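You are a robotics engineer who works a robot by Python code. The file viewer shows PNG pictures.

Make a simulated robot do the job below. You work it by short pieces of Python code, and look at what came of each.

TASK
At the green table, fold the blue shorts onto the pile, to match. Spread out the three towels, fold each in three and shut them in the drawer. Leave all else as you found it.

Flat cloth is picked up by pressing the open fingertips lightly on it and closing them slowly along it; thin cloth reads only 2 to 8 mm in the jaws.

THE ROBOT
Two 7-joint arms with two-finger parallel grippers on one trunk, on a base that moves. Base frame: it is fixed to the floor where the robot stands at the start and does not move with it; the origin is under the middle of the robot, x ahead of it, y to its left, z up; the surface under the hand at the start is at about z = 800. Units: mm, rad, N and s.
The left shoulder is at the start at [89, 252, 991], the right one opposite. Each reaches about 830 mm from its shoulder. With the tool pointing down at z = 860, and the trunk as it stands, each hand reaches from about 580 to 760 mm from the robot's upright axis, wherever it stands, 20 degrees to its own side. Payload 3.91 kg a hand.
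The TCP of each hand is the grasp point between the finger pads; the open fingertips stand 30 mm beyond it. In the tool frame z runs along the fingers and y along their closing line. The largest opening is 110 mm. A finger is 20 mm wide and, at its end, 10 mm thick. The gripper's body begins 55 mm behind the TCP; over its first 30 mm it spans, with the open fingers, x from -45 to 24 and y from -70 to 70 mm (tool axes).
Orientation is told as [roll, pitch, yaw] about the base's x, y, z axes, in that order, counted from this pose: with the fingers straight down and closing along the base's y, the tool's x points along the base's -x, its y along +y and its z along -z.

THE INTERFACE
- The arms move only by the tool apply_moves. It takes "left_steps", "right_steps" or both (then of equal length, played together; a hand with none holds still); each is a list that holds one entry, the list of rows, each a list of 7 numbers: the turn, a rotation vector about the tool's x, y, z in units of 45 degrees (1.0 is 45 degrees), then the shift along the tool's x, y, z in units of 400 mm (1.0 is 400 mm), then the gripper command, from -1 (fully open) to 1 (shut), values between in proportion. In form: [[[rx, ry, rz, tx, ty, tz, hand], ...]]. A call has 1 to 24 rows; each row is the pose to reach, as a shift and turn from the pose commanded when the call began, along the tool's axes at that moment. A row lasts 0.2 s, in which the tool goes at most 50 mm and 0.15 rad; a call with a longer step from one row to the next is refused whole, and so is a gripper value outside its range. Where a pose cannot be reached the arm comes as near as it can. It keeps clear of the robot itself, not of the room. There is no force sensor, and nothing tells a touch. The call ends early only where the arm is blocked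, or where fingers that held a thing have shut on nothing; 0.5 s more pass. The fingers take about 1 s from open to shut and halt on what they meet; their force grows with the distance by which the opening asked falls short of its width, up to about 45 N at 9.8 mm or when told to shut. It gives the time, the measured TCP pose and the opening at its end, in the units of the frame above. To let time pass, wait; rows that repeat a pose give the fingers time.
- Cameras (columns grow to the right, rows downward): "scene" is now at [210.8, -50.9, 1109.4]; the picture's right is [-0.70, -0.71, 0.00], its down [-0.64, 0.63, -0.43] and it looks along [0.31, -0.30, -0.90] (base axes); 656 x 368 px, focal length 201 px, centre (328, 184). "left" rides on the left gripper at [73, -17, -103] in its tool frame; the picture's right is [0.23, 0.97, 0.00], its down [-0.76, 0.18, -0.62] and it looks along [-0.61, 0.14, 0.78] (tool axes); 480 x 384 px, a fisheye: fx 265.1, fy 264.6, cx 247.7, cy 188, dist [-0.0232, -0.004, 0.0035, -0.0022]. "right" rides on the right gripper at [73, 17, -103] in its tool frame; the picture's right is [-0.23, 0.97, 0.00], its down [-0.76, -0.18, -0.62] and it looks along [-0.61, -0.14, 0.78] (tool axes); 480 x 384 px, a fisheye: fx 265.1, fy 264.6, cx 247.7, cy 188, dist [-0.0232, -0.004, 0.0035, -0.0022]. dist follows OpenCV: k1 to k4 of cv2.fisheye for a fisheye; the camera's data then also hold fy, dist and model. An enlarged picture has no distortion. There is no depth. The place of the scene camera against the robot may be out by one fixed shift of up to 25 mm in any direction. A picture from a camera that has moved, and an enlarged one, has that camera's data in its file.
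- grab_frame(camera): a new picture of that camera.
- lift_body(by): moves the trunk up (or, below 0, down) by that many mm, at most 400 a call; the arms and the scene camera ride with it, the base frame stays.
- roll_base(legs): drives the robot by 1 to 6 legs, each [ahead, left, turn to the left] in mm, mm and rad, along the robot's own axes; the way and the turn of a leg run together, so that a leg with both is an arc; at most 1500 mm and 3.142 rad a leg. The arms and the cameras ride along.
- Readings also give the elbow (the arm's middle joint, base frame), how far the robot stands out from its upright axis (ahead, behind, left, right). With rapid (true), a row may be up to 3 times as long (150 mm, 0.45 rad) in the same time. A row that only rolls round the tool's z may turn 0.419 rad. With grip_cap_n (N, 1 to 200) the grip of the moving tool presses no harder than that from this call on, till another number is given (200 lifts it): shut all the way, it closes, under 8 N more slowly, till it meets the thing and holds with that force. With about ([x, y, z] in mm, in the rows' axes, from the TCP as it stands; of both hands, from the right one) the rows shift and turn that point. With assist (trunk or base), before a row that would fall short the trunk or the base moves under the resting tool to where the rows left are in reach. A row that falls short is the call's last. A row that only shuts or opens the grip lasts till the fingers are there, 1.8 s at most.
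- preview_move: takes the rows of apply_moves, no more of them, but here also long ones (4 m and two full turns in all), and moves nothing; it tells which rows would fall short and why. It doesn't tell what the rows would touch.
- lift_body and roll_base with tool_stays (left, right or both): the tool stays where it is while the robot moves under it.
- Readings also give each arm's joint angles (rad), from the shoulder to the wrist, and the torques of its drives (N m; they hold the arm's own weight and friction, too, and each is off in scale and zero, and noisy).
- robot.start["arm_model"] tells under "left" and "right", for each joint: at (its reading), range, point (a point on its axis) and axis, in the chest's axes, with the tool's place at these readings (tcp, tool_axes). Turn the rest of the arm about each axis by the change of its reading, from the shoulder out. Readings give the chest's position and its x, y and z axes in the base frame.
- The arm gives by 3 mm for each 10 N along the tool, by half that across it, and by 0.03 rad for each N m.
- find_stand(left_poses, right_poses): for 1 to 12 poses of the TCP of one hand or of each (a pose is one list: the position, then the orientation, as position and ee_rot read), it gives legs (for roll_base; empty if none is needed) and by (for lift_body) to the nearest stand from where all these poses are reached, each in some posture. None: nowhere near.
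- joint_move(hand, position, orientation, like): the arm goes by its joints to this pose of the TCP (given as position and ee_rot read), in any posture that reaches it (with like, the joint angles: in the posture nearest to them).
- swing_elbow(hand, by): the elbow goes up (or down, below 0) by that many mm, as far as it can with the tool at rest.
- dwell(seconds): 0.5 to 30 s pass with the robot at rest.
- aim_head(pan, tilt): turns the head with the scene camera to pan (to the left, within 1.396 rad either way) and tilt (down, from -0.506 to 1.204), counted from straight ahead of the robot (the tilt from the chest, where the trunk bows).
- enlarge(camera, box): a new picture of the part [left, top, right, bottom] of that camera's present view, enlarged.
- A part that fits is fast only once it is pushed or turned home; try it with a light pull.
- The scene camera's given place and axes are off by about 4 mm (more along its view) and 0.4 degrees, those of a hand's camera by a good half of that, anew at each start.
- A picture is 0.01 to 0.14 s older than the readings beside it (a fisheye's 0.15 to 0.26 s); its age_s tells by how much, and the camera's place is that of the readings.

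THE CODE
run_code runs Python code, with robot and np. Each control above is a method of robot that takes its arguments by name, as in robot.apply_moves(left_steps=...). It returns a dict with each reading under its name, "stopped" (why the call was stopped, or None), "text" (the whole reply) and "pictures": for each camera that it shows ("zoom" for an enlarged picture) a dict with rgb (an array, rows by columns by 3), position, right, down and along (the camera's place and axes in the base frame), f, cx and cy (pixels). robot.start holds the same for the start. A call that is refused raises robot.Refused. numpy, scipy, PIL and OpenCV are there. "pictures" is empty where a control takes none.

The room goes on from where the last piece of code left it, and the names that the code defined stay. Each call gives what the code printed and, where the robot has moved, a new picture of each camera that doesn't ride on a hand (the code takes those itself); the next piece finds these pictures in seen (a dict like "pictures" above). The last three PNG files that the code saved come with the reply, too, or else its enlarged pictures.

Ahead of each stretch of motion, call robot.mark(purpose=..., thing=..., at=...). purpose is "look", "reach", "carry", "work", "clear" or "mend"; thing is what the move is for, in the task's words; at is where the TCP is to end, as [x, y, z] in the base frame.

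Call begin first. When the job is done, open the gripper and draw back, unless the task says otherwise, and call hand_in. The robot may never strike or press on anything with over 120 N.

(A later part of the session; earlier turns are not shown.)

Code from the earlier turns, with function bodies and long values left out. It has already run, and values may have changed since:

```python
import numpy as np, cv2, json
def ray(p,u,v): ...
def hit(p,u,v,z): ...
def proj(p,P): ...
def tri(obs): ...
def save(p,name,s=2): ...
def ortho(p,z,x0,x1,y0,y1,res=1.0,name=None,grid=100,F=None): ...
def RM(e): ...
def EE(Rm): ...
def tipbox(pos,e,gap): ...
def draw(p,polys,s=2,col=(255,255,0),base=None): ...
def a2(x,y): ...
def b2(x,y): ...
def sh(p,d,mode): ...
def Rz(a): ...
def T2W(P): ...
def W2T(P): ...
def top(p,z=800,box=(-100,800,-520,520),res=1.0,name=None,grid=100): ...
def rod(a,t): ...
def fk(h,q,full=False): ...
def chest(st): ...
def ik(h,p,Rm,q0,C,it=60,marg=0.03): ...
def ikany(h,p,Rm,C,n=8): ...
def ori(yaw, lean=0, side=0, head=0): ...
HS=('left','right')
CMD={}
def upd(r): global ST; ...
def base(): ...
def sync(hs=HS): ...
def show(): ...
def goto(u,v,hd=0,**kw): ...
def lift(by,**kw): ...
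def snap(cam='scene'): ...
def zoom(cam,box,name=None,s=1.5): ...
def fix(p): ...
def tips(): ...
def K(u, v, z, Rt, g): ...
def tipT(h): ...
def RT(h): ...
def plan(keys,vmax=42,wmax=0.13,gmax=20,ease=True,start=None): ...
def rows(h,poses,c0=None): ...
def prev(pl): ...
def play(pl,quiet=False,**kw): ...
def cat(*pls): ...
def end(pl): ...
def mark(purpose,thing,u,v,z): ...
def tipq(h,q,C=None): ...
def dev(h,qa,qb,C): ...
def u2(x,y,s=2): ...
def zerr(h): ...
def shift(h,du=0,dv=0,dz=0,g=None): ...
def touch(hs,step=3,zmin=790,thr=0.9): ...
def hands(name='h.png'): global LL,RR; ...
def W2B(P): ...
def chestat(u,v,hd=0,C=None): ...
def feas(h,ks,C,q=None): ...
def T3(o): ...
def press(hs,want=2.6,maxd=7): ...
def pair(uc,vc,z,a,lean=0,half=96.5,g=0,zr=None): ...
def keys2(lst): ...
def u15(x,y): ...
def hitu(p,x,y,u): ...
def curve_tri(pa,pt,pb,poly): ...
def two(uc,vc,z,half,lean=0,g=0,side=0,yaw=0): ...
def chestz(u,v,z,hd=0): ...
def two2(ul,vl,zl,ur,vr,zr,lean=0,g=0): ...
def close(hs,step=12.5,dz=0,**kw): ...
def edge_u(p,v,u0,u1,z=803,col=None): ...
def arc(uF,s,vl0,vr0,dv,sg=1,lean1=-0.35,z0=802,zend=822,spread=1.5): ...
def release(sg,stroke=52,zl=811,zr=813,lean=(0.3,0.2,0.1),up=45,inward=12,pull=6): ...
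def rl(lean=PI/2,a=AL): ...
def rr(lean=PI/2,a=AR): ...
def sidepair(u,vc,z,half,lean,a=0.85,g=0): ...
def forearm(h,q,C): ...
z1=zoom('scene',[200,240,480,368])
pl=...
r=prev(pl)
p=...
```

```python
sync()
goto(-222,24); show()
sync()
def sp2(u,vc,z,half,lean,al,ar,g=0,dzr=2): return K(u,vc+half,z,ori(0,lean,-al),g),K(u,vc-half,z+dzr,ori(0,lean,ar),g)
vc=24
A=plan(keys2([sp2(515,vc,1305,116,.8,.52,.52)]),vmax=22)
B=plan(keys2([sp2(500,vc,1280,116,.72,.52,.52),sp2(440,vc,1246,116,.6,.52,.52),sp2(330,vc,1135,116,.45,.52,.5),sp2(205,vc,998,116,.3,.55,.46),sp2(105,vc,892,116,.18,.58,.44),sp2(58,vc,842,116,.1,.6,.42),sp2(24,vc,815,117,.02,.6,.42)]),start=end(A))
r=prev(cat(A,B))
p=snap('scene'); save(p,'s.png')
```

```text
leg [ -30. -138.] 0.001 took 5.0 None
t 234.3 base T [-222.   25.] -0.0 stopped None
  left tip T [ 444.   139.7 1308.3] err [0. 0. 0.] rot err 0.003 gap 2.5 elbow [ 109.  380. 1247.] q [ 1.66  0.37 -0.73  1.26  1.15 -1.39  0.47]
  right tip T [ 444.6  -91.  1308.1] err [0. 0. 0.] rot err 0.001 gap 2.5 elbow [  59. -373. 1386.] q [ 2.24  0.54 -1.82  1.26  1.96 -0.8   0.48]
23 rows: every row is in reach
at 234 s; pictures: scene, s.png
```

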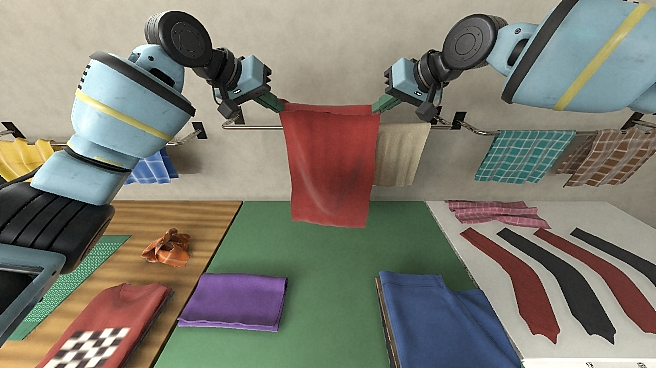

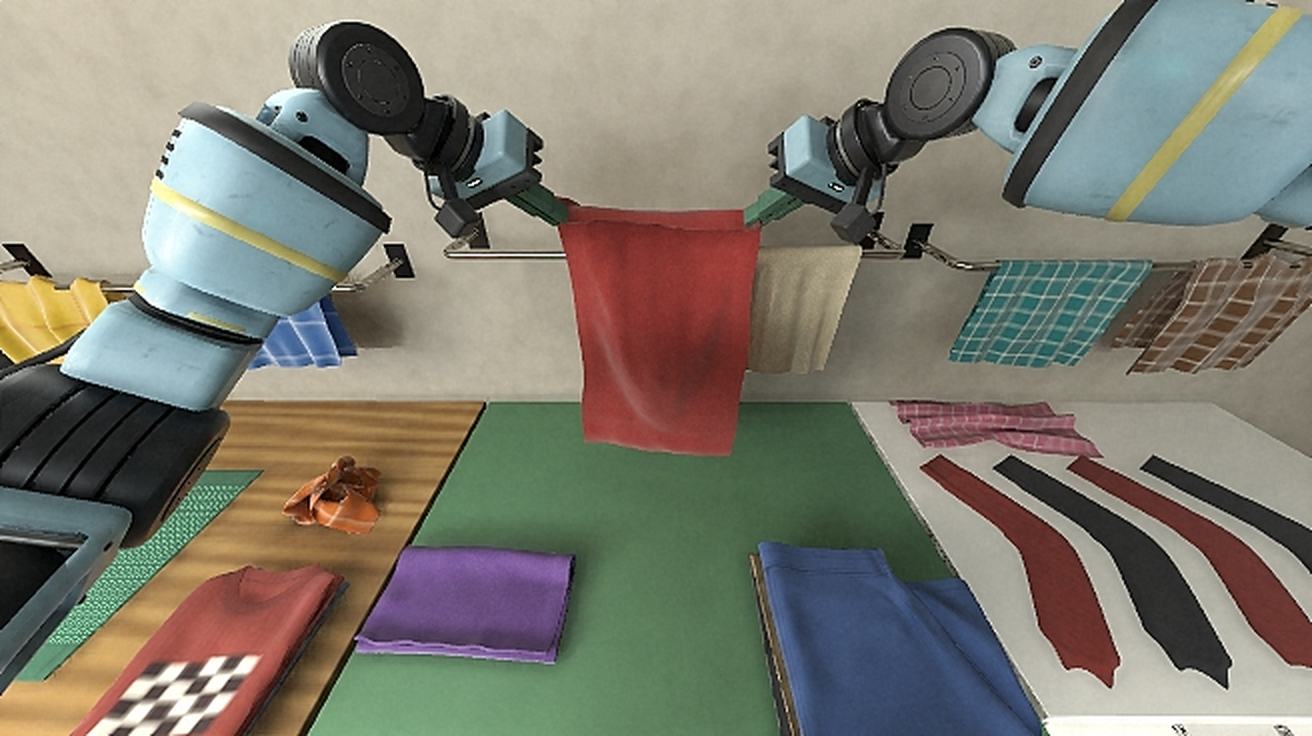

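```python
for uu in (445,465,485):
    print(uu,[np.round(hitu(p,*u2(x,y),uu)) for x,y in [(585,440),(730,455),(560,226),(761,226),(581,340),(748,340)]])
```

```text
445 [array([445., 150., 930.]), array([ 445., -109.,  892.]), array([ 445.,  144., 1298.]), array([ 445., -106., 1298.]), array([ 445.,  136., 1134.]), array([ 445., -111., 1134.])]
465 [array([465., 155., 910.]), array([ 465., -114.,  871.]), array([ 465.,  149., 1293.]), array([ 465., -111., 1293.]), array([ 465.,  140., 1122.]), array([ 465., -116., 1122.])]
485 [array([485., 160., 890.]), array([ 485., -120.,  850.]), array([ 485.,  154., 1287.]), array([ 485., -116., 1287.]), array([ 485.,  144., 1110.]), array([ 485., -121., 1110.])]
at 234 s; pictures: none, as the robot has not moved
```

```python
mark('work','red towel (spread out)',24,24,815)
A=plan(keys2([sp2(490,vc,1298,116,.78,.52,.52),sp2(505,vc,1268,116,.74,.52,.52)]),vmax=18)
B=plan(keys2([sp2(488,vc,1250,116,.7,.52,.52),sp2(425,vc,1215,116,.58,.52,.52),sp2(322,vc,1115,116,.44,.52,.5),sp2(203,vc,988,116,.3,.55,.46),sp2(105,vc,888,116,.18,.58,.44),sp2(58,vc,840,116,.1,.6,.42),sp2(22,vc,816,117,.02,.6,.42)]),start=end(A))
r=prev(cat(A,B))
if r['text']=='every row is in reach':
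    play(cat(A,B))
    p=snap('scene'); save(p,'s.png'); hands()
```

```text
23 rows: every row is in reach
t 239.5 base T [-222.   24.] -0.0 stopped None
  left tip T [ 21.5 140.5 816. ] err [-0.6 -0.5  0. ] rot err 0.005 gap 2.5 elbow [-149.  523. 1031.] q [ 0.36  0.9  -0.93  2.22  0.97 -1.02  0.95]
  right tip T [ 22.5 -92.2 818. ] err [ 0.4  0.8 -0.1] rot err 0.009 gap 2.5 elbow [  25. -451. 1171.] q [ 1.48  0.81 -2.19  2.26  0.75 -0.7   1.74]
at 240 s; pictures: scene, s.png, h.png
```

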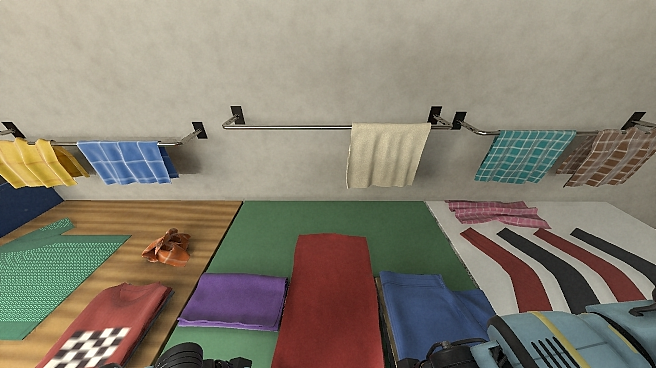

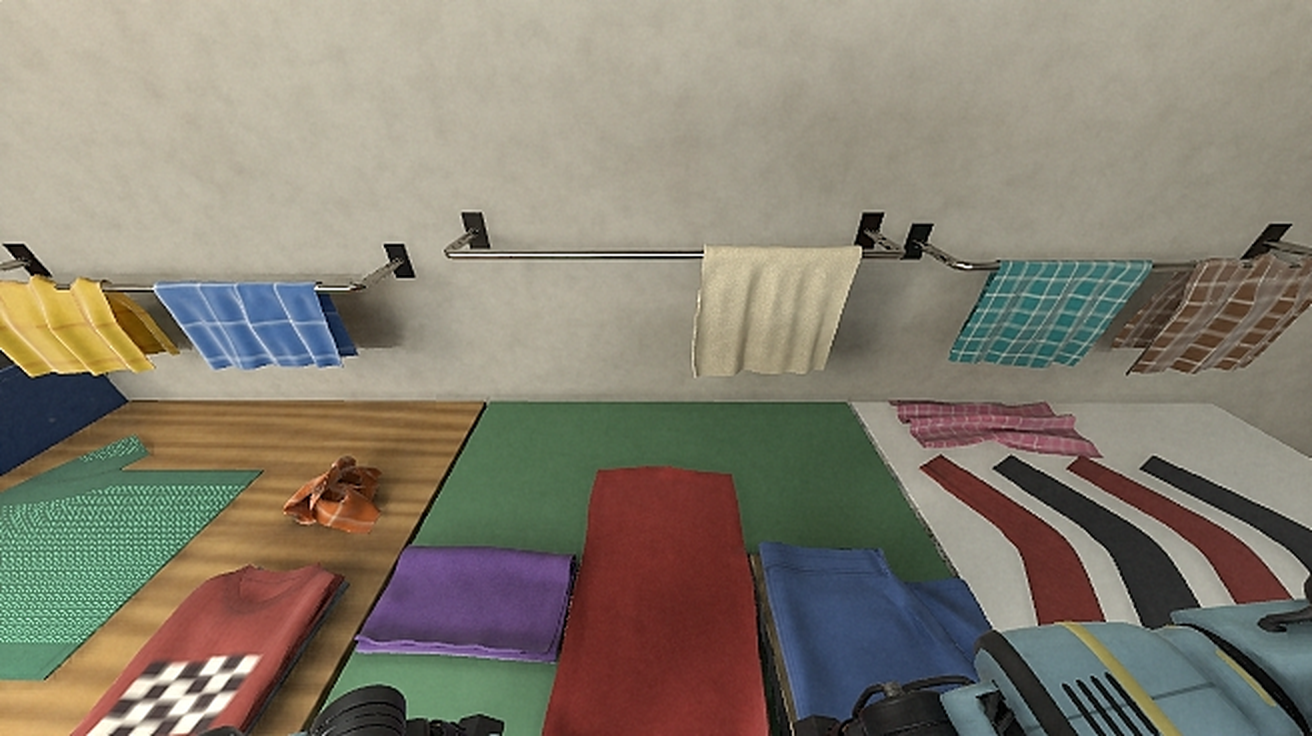

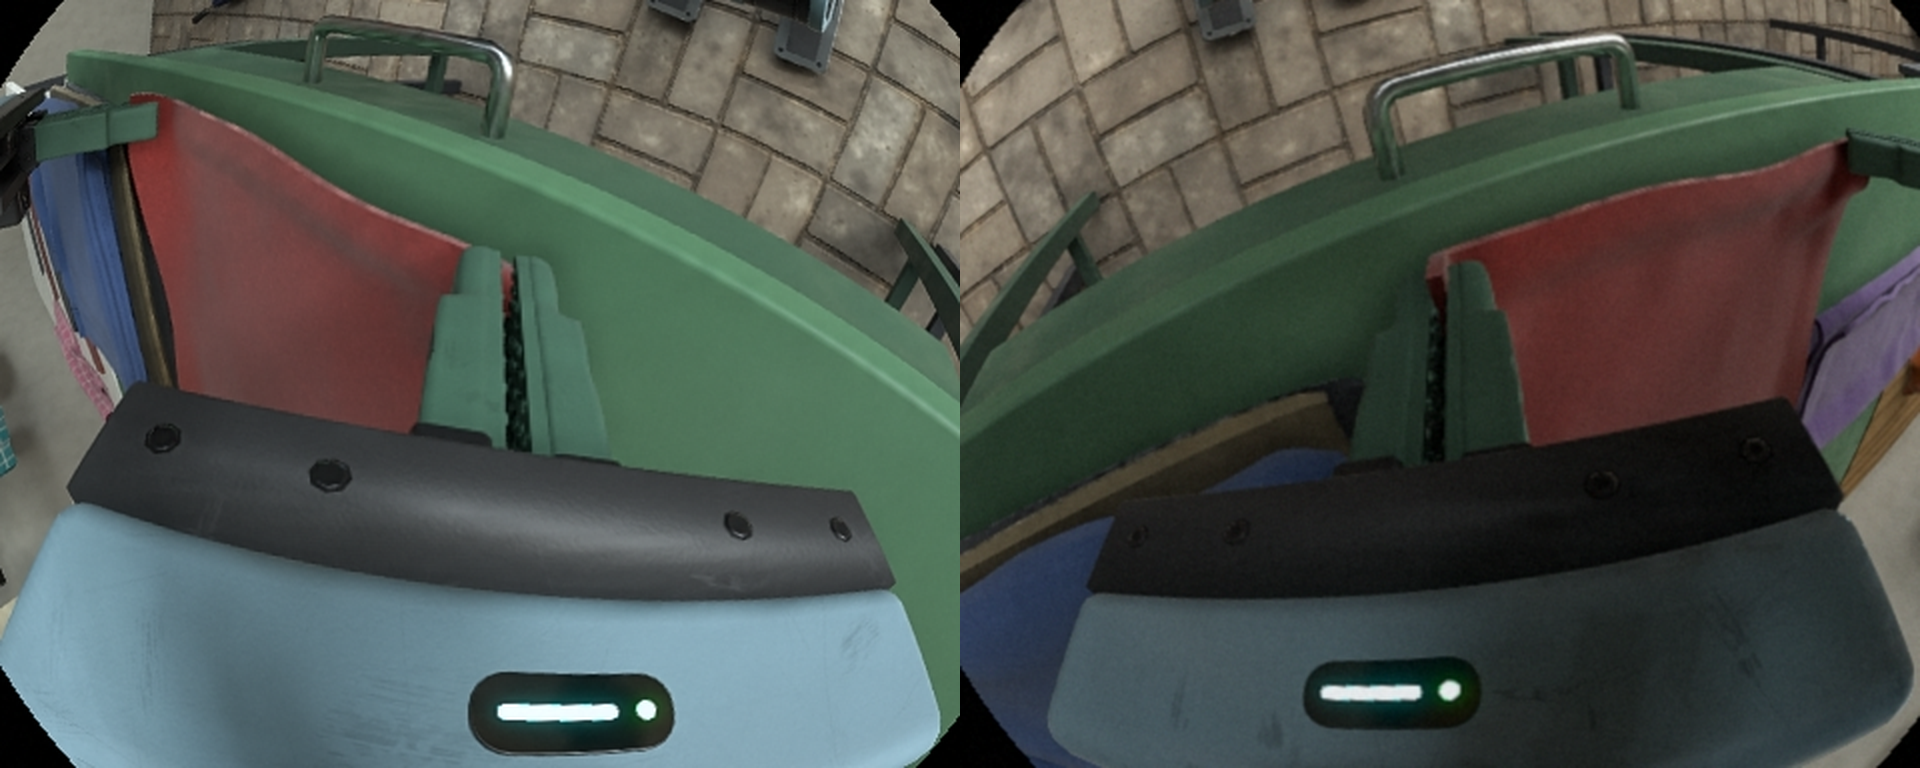

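```python
mark('look','red towel',22,24,816)
upd(robot.aim_head(pan=0,tilt=0.98))
p=snap('scene'); save(p,'s.png')
z1=zoom('scene',[210,130,450,330])
top(z1,803,(-50,560,-250,300),res=0.7,name='t.png',grid=50)
```

```text
at 241 s; pictures: scene, s.png, t.png
```

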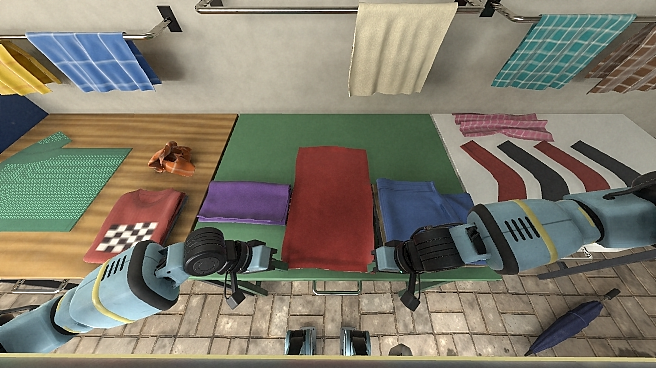

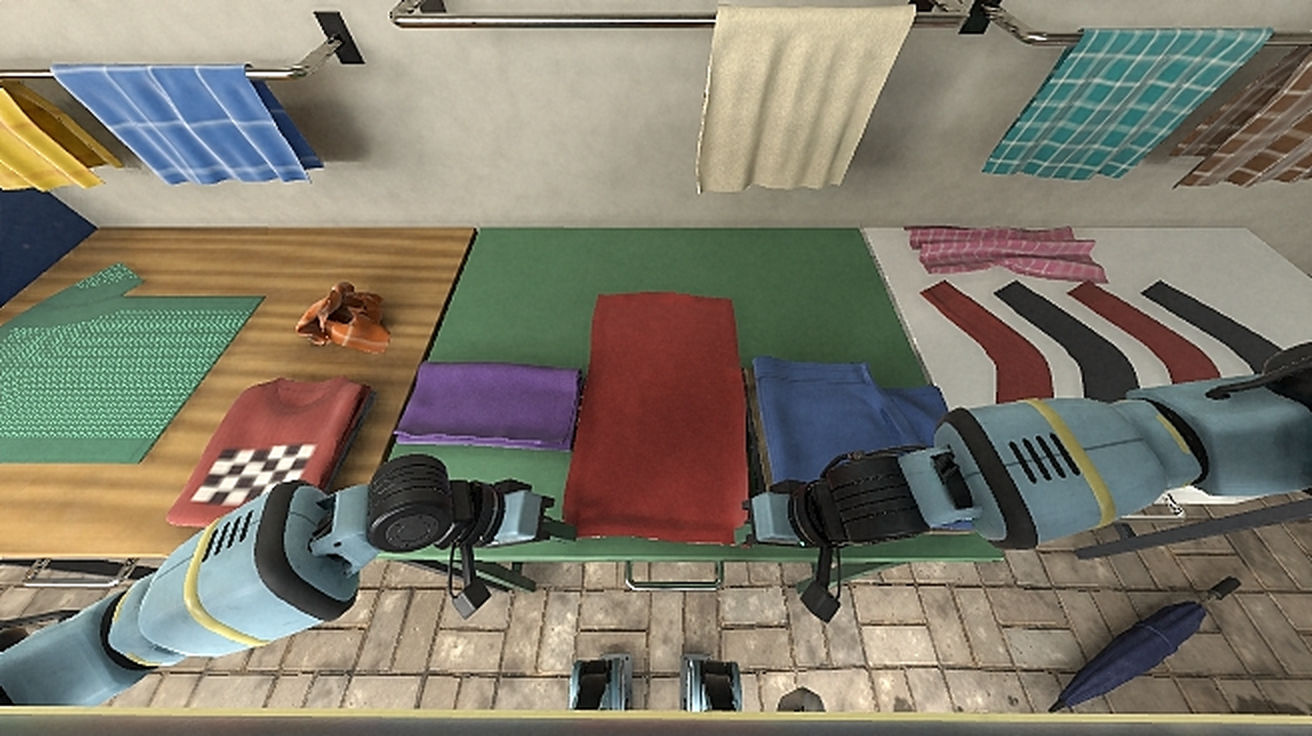

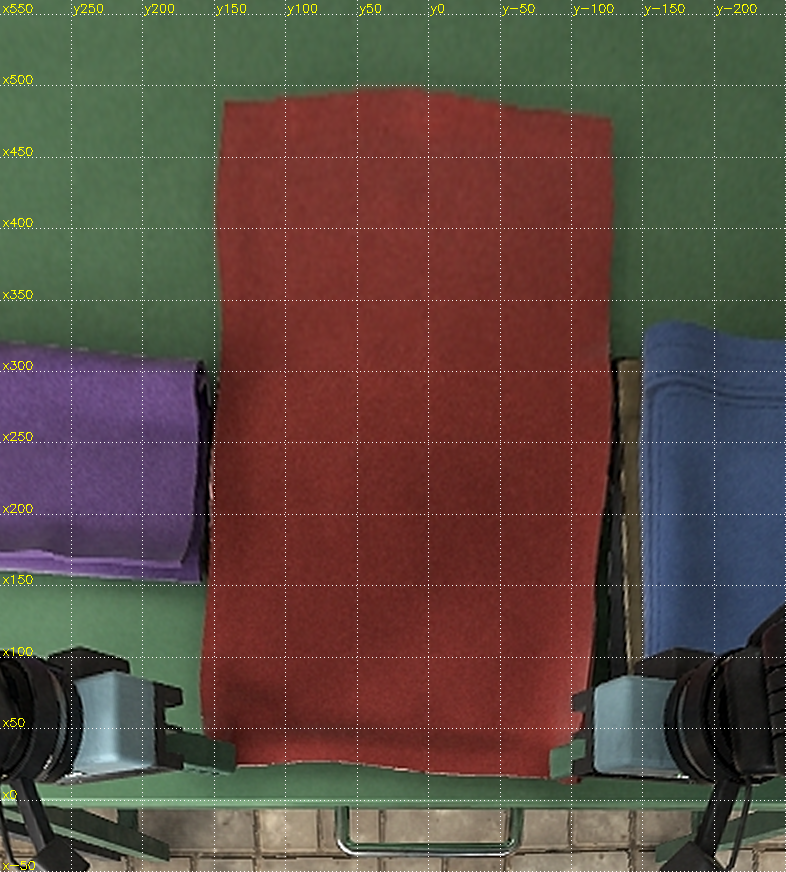

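```python
mark('clear','red towel',25,24,850)
A=plan(keys2([sp2(12,vc,812,117,0,.6,.42),sp2(4,vc,811,117,0,.6,.42,g=22),sp2(-22,vc,813,117,0,.55,.38,g=26)]),vmax=14,gmax=12)
B=plan(keys2([(K(-20,vc+114,840,ori(-0.3,0,-.42),30),K(-20,vc-112,845,ori(0.3,0,.3),30)),two2(20,136,850,20,-86,853,0,36)]),start=end(A),wmax=0.145)
r=prev(cat(A,B))
if r['text']=='every row is in reach':
    play(cat(A,B))
    p=snap('scene'); z1=zoom('scene',[210,130,450,330])
    top(z1,803,(-50,560,-250,300),res=0.7,name='t.png',grid=50); hands()
```

```text
19 rows: every row is in reach
t 245.1 base T [-222.   25.] -0.0 stopped None
  left tip T [ 20.  135.8 850.6] err [-0.  -0.2  0.6] rot err 0.003 gap 36.5 elbow [  -9.  441. 1039.] q [ 0.91  0.6  -1.4   2.27  0.84 -1.74 -0.02]
  right tip T [ 19.6 -85.1 852.4] err [-0.3  1.  -0.6] rot err 0.005 gap 36.0 elbow [ 105. -339. 1226.] q [ 1.72  0.42 -2.23  2.28  1.09 -1.1   0.42]
at 245 s; pictures: scene, t.png, h.png
```

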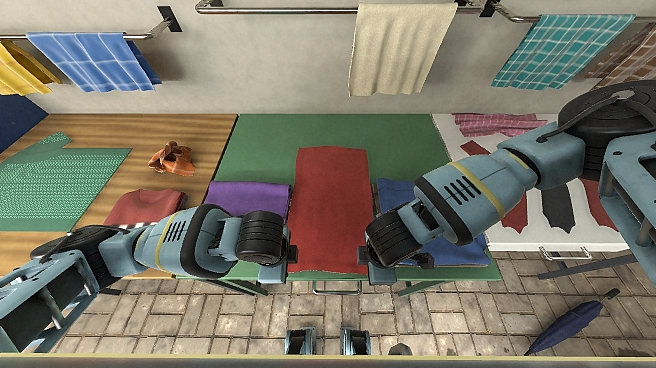

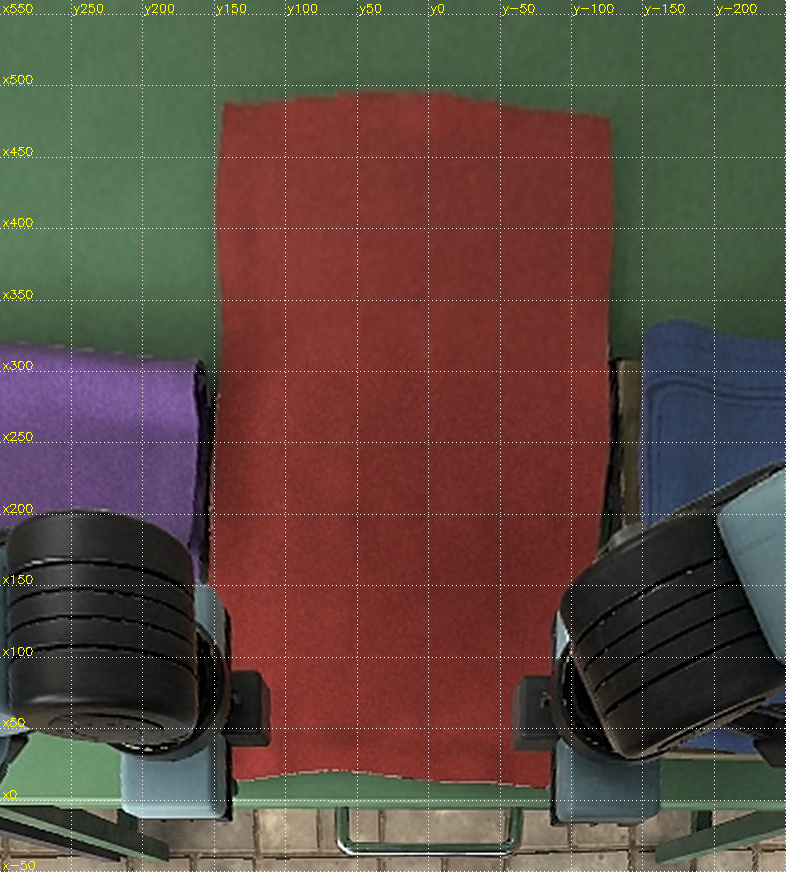

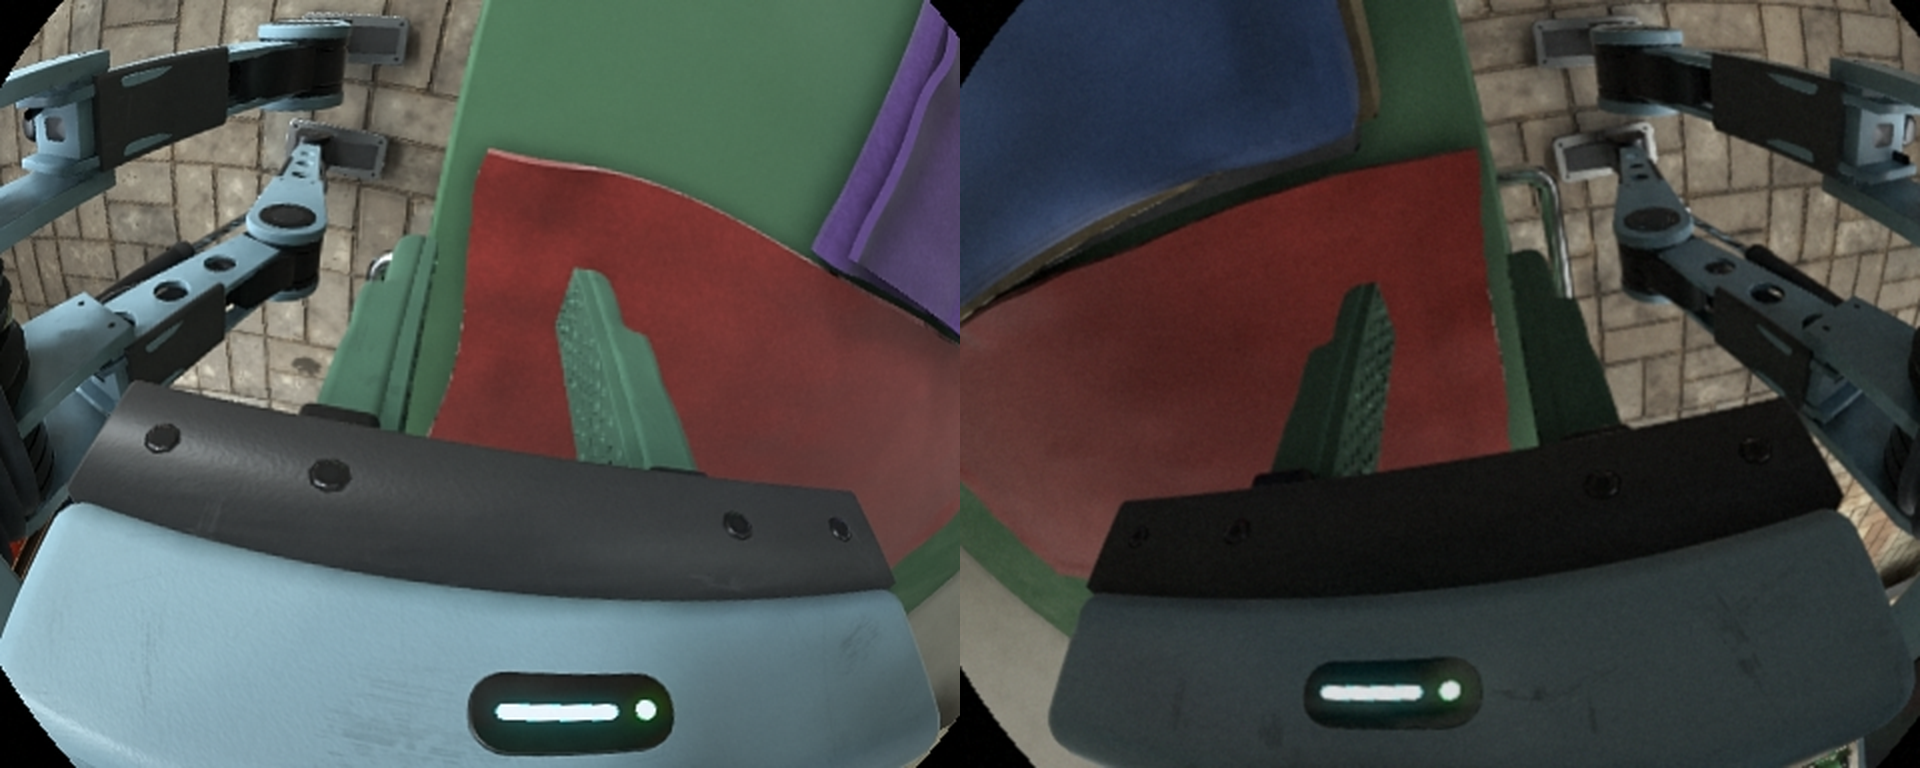

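```python
for x,y in [(490,151),(474,200),(466,260),(455,360),(620,172),(800,260)]: print('L',np.round(W2T(hit(LL,*u2(x,y),802))))
for x,y in [(1478,151),(1481,210),(1486,270),(1500,370),(1330,176),(1150,240)]: print('R',np.round(W2T(hit(RR,*u2(x-960,y),804))))
top(LL,802,(-30,200,40,260),res=0.4,name='a.png',grid=20); top(RR,804,(-30,200,-200,20),res=0.4,name='b.png',grid=20)
```

```text
L [ 12. 165. 802.]
L [ 10. 146. 802.]
L [ 12. 121. 802.]
L [ 17.  74. 802.]
L [ 58. 169. 802.]
L [147. 159. 802.]
R [   5. -113.  804.]
R [  9. -91. 804.]
R [ 12. -66. 804.]
R [ 16. -17. 804.]
R [  58. -117.  804.]
R [ 142. -117.  804.]
at 245 s; pictures: a.png, b.png
```

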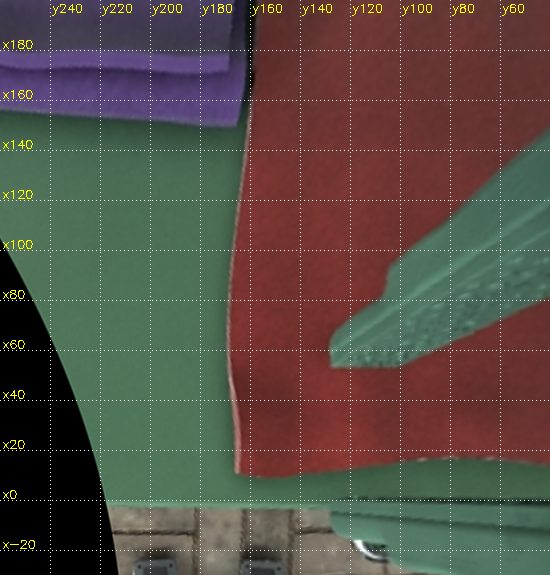

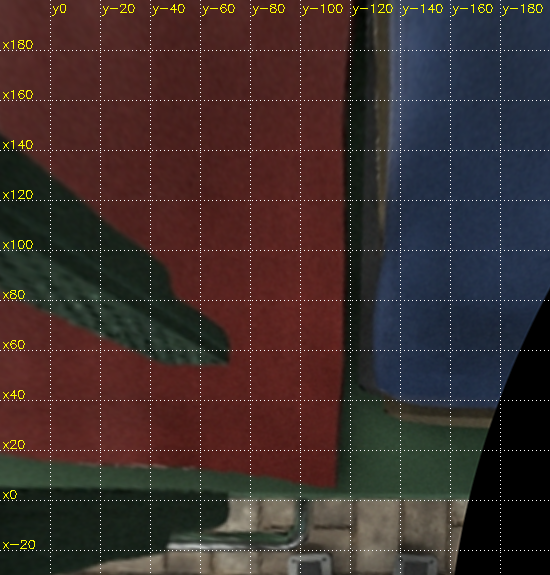

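```python
mark('reach','red towel (near corners)',25,26,800)
pl=plan(keys2([two2(24,141,820,23,-89,822,0,36),two2(25,142,799.5,24,-90,802,0,36)]),vmax=20)
play(pl,quiet=True); press(HS,2.2); close(HS)
p=snap('scene'); z1=zoom('scene',[210,130,450,330])
top(z1,803,(-50,560,-250,300),res=0.7,name='t.png',grid=50); hands()
```

```text
press {'left': (np.float64(798.1), np.float64(1.8)), 'right': (np.float64(800.9), np.float64(2.1))}
t 249.3 base T [-222.   24.] -0.0 stopped None
  left tip T [ 25.1 141.2 800.2] err [ 0.1 -0.8  2.1] rot err 0.003 gap 4.0 elbow [ -23.  446. 1029.] q [ 0.86  0.62 -1.45  2.16  0.75 -1.61 -0.1 ]
  right tip T [ 24.5 -89.  802.9] err [0.3 0.9 2. ] rot err 0.007 gap 4.0 elbow [  95. -345. 1180.] q [ 1.57  0.44 -2.24  2.17  0.96 -1.09  0.37]
at 249 s; pictures: scene, t.png, h.png
```

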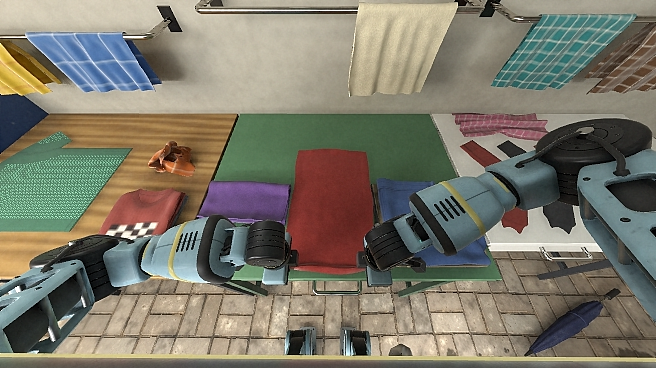

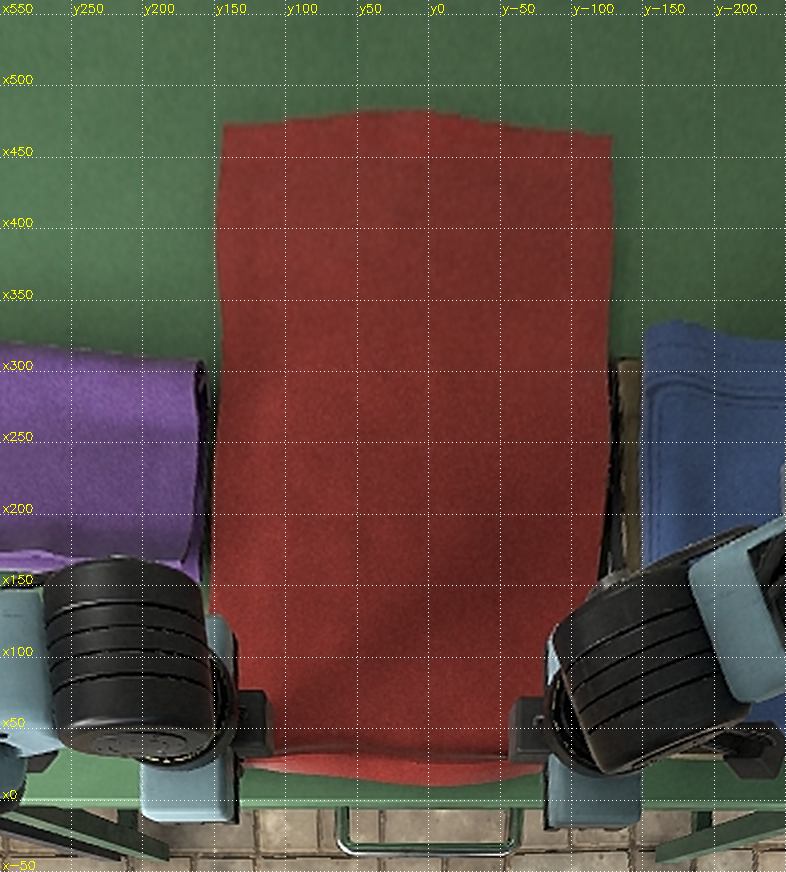

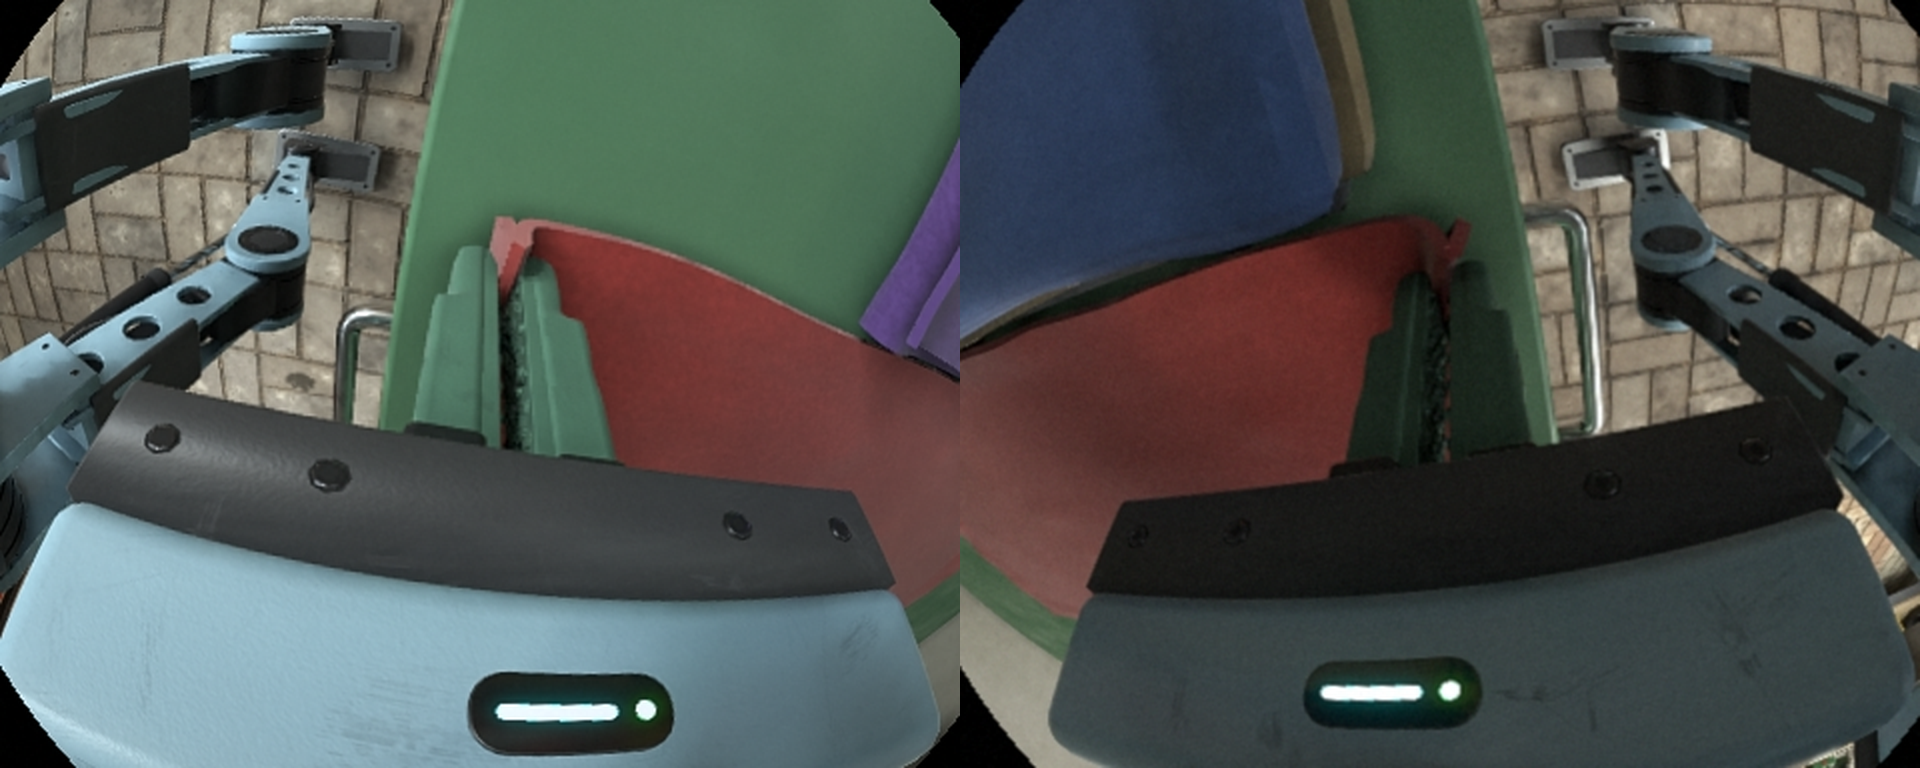

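```python
mark('work','red towel (first fold)',267,15,822)
pl=plan(keys2(arc(154,125,142,-90,-11)),vmax=30)
r=prev(pl)
if r['text']=='every row is in reach':
    play(pl)
    p=snap('scene'); z1=zoom('scene',[210,130,450,330])
    top(z1,808,(-50,560,-250,300),res=0.7,name='t.png',grid=50); hands()
```

```text
14 rows: every row is in reach
t 252.6 base T [-222.   24.] -0.0 stopped None
  left tip T [266.4 132.2 822.2] err [-0.9 -0.2  0.3] rot err 0.01 gap 4.0 elbow [  91.  299. 1106.] q [ 1.27  0.15 -1.35  0.83  1.35 -1.63 -0.91]
  right tip T [ 267.1 -101.7  824.2] err [-0.1  0.8  0.2] rot err 0.006 gap 4.0 elbow [ 113. -260. 1166.] q [ 1.52  0.18 -1.95  0.87  1.89 -1.38 -0.94]
at 253 s; pictures: scene, t.png, h.png
```

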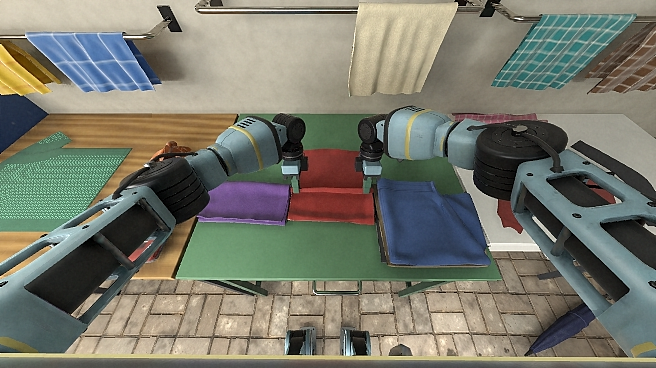

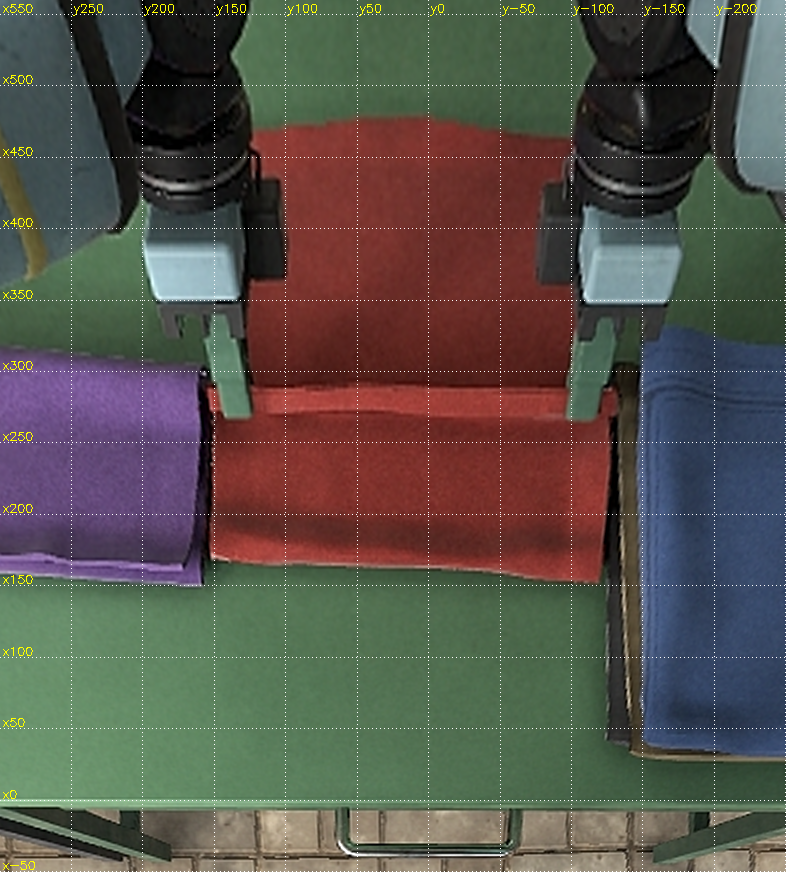

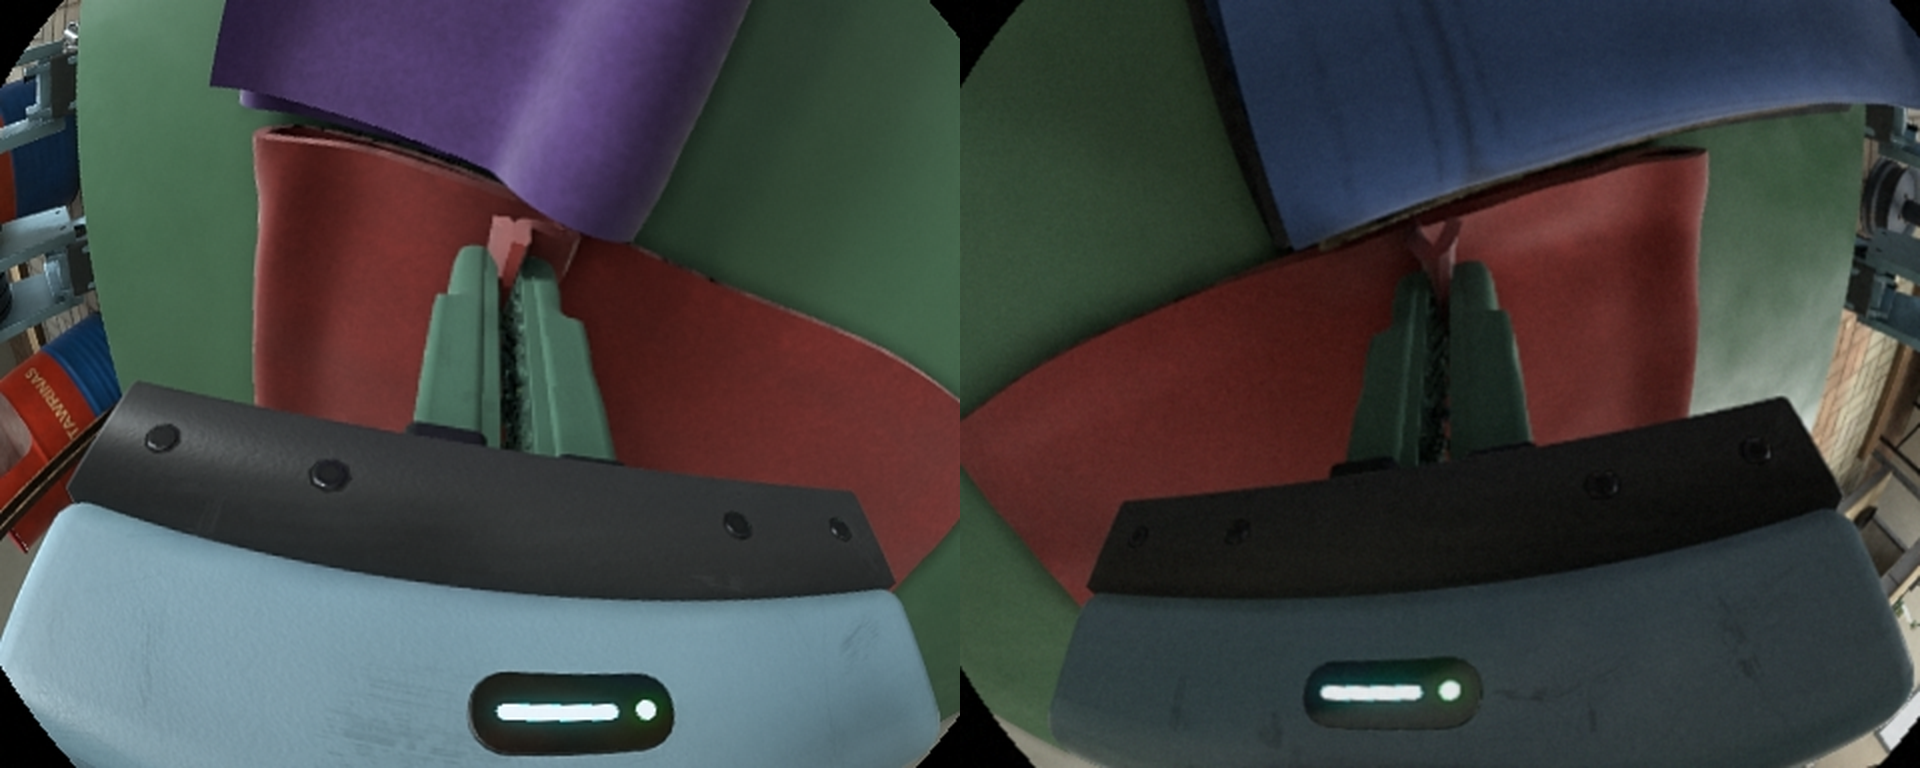

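```python
mark('clear','red towel',337,15,858)
pl=release(+1,pull=3)
r=prev(pl)
if r['text']=='every row is in reach':
    play(pl)
    p=snap('scene'); z1=zoom('scene',[210,130,450,330])
    top(z1,808,(-50,560,-250,300),res=0.7,name='t.png',grid=50); hands()
```

```text
9 rows: every row is in reach
t 254.9 base T [-222.   24.] -0.0 stopped None
  left tip T [333.7 120.7 856.1] err [-0.3  0.2  0.1] rot err 0.002 gap 36.0 elbow [ 100.  315. 1127.] q [ 1.35  0.2  -1.39  1.    1.19 -1.44 -0.79]
  right tip T [333.9 -89.9 857.7] err [-0.1  0.7 -0.3] rot err 0.003 gap 35.8 elbow [ 120. -270. 1208.] q [ 1.66  0.21 -2.03  1.04  1.75 -1.12 -0.77]
at 255 s; pictures: scene, t.png, h.png
```

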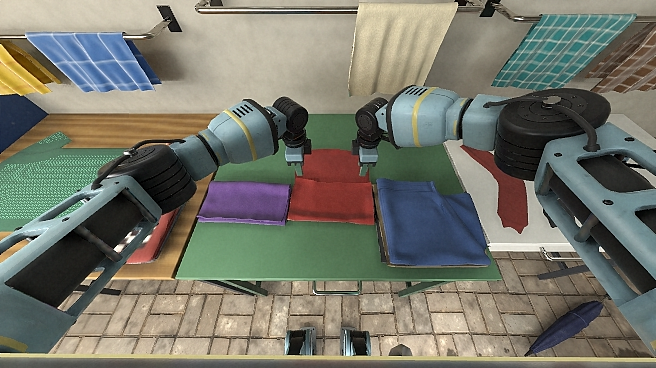

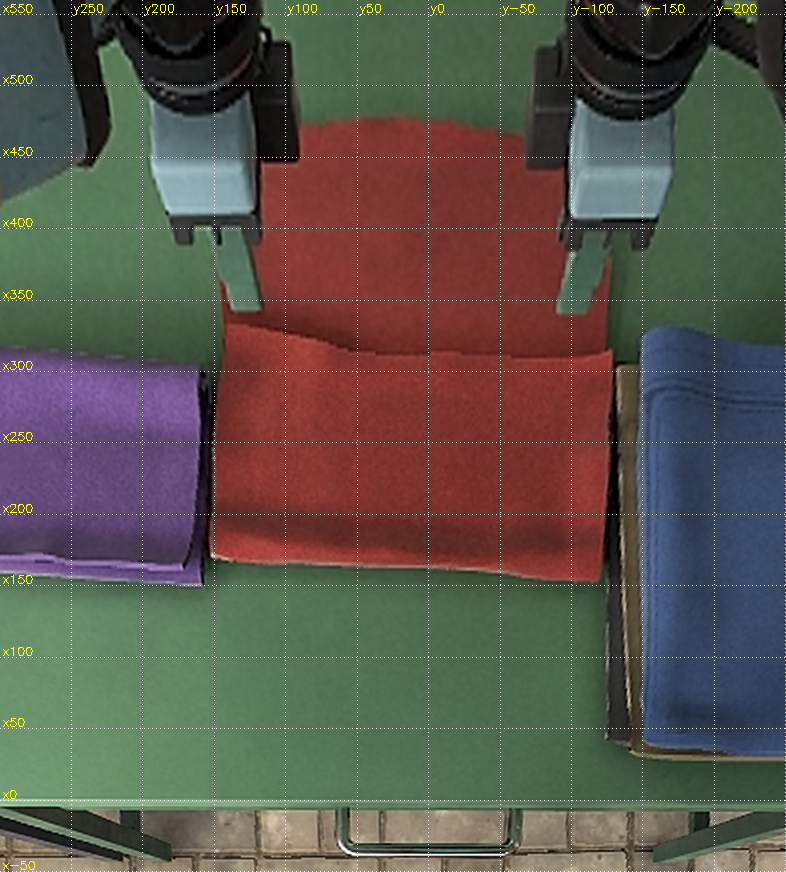

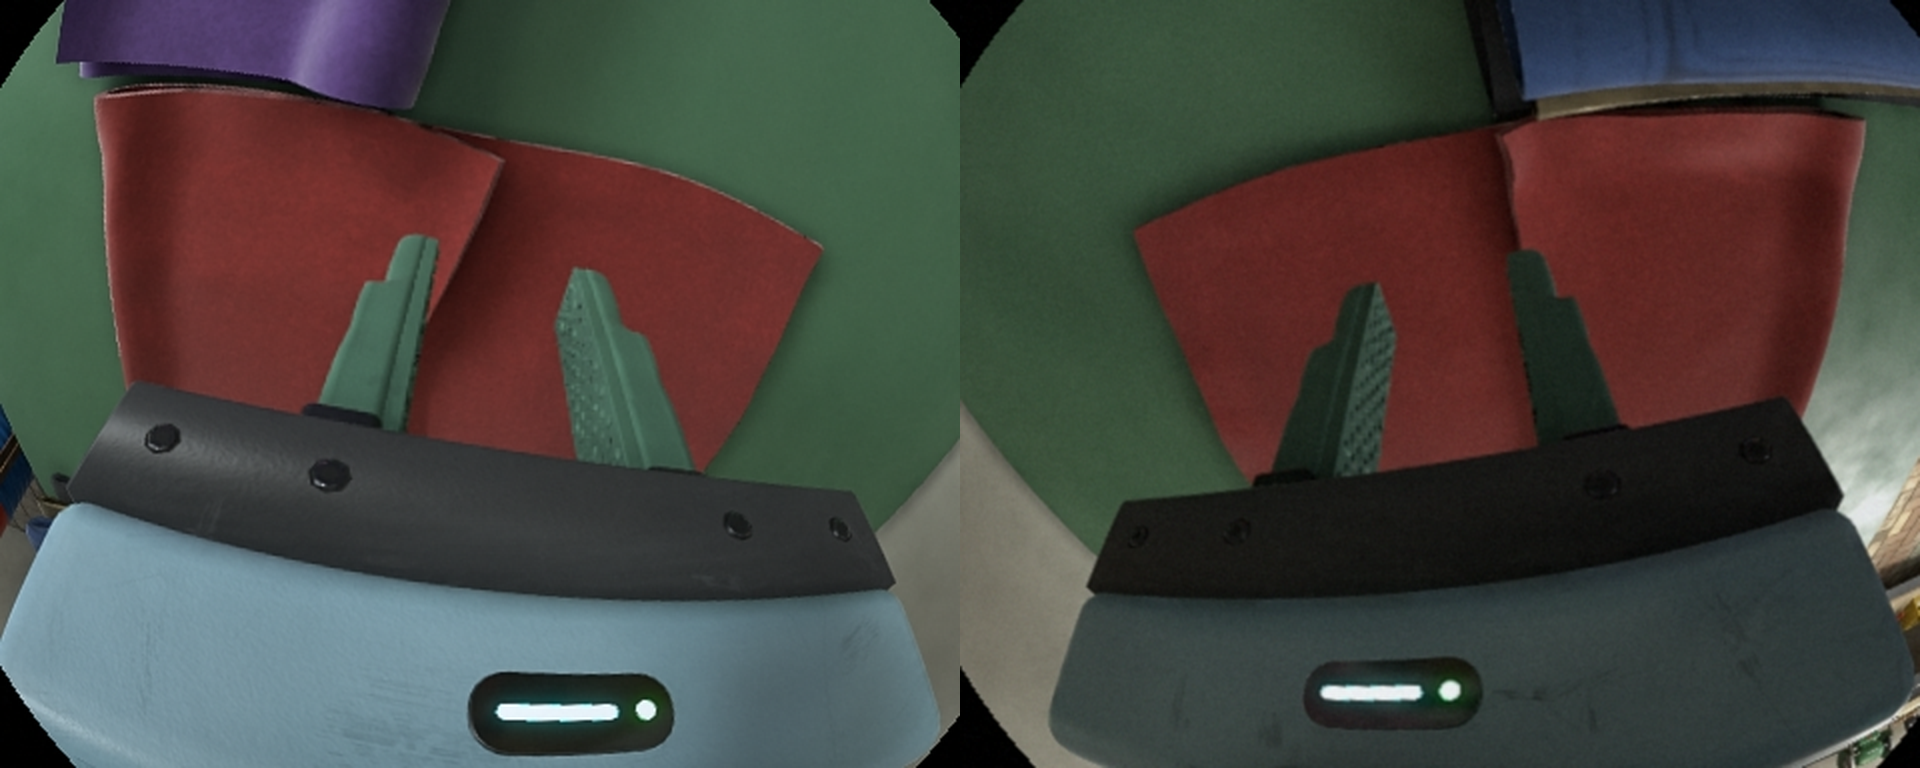

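```python
for x,y in [(823,246),(797,300),(765,375),(700,188),(502,160),(470,235),(432,310),(97,95)]: print('L',np.round(W2T(hit(LL,*u2(x,y),802 if x>600 else 806))))
for x,y in [(1135,231),(1160,295),(1195,375),(1250,182),(1500,135),(1515,215),(1865,122)]: print('R',np.round(W2T(hit(RR,*u2(x-960,y),804 if x<1400 else 808))))
mark('reach','red towel (far corners)',455,10,800)
lift(-160,tool_stays='both'); show()
```

```text
L [474. 153. 802.]
L [475. 124. 802.]
L [481.  81. 802.]
L [406. 157. 802.]
L [330. 148. 806.]
L [325. 116. 806.]
L [317.  80. 806.]
L [160. 158. 806.]
R [ 465. -127.  804.]
R [469. -94. 804.]
R [475. -48. 804.]
R [ 404. -128.  804.]
R [ 310. -121.  808.]
R [311. -90. 808.]
R [ 153. -115.  808.]
chest [191.2, -138.5, 1088.8] [0.8013, -0.2984, -0.5185] None
t 257.9 base T [-222.   24.] -0.0 stopped None
  left tip T [333.5 120.3 857.3] err [0. 0. 0.] rot err 0.002 gap 36.0 elbow [ 165.  369. 1004.] q [ 1.85  0.36 -1.19  1.52  1.3  -1.84 -0.5 ]
  right tip T [334.5 -89.6 859.4] err [0. 0. 0.] rot err 0.004 gap 35.8 elbow [ 162. -340. 1135.] q [ 2.33  0.43 -1.87  1.55  1.77 -1.37 -0.51]
at 258 s; pictures: scene
```

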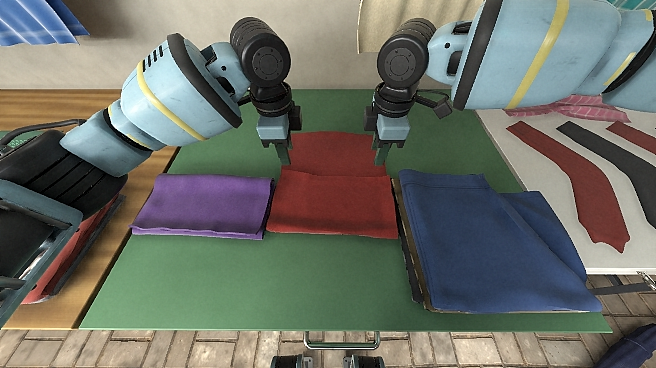

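```python
sync(); CMD['left'][2]=CMD['right'][2]=36.
pl=plan(keys2([two2(425,127,848,420,-100,850,0,36),two2(457,129,822,451,-104,824,0,36),two2(459,129,799.5,453,-104,802,0,36)]),vmax=28)
r=prev(pl)
if r['text']=='every row is in reach':
    play(pl,quiet=True); press(HS,2.2); close(HS)
    p=snap('scene'); z1=zoom('scene',[200,100,470,300])
    top(z1,808,(100,560,-250,300),res=0.7,name='t.png',grid=50); hands()
```

```text
7 rows: every row is in reach
press {'left': (np.float64(797.5), np.float64(1.7)), 'right': (np.float64(800.1), np.float64(2.1))}
t 262.6 base T [-222.   24.] -0.0 stopped None
  left tip T [458.8 129.  799.7] err [-0.3 -0.   2.2] rot err 0.006 gap 4.0 elbow [ 182.  265. 1026.] q [ 1.93  0.05 -1.28  0.63  1.23 -1.58 -1.03]
  right tip T [ 452.3 -104.3  802.2] err [-0.7 -0.4  2.1] rot err 0.005 gap 4.0 elbow [ 186. -250. 1075.] q [ 2.13  0.16 -1.87  0.78  1.8  -1.37 -0.98]
at 263 s; pictures: scene, t.png, h.png
```

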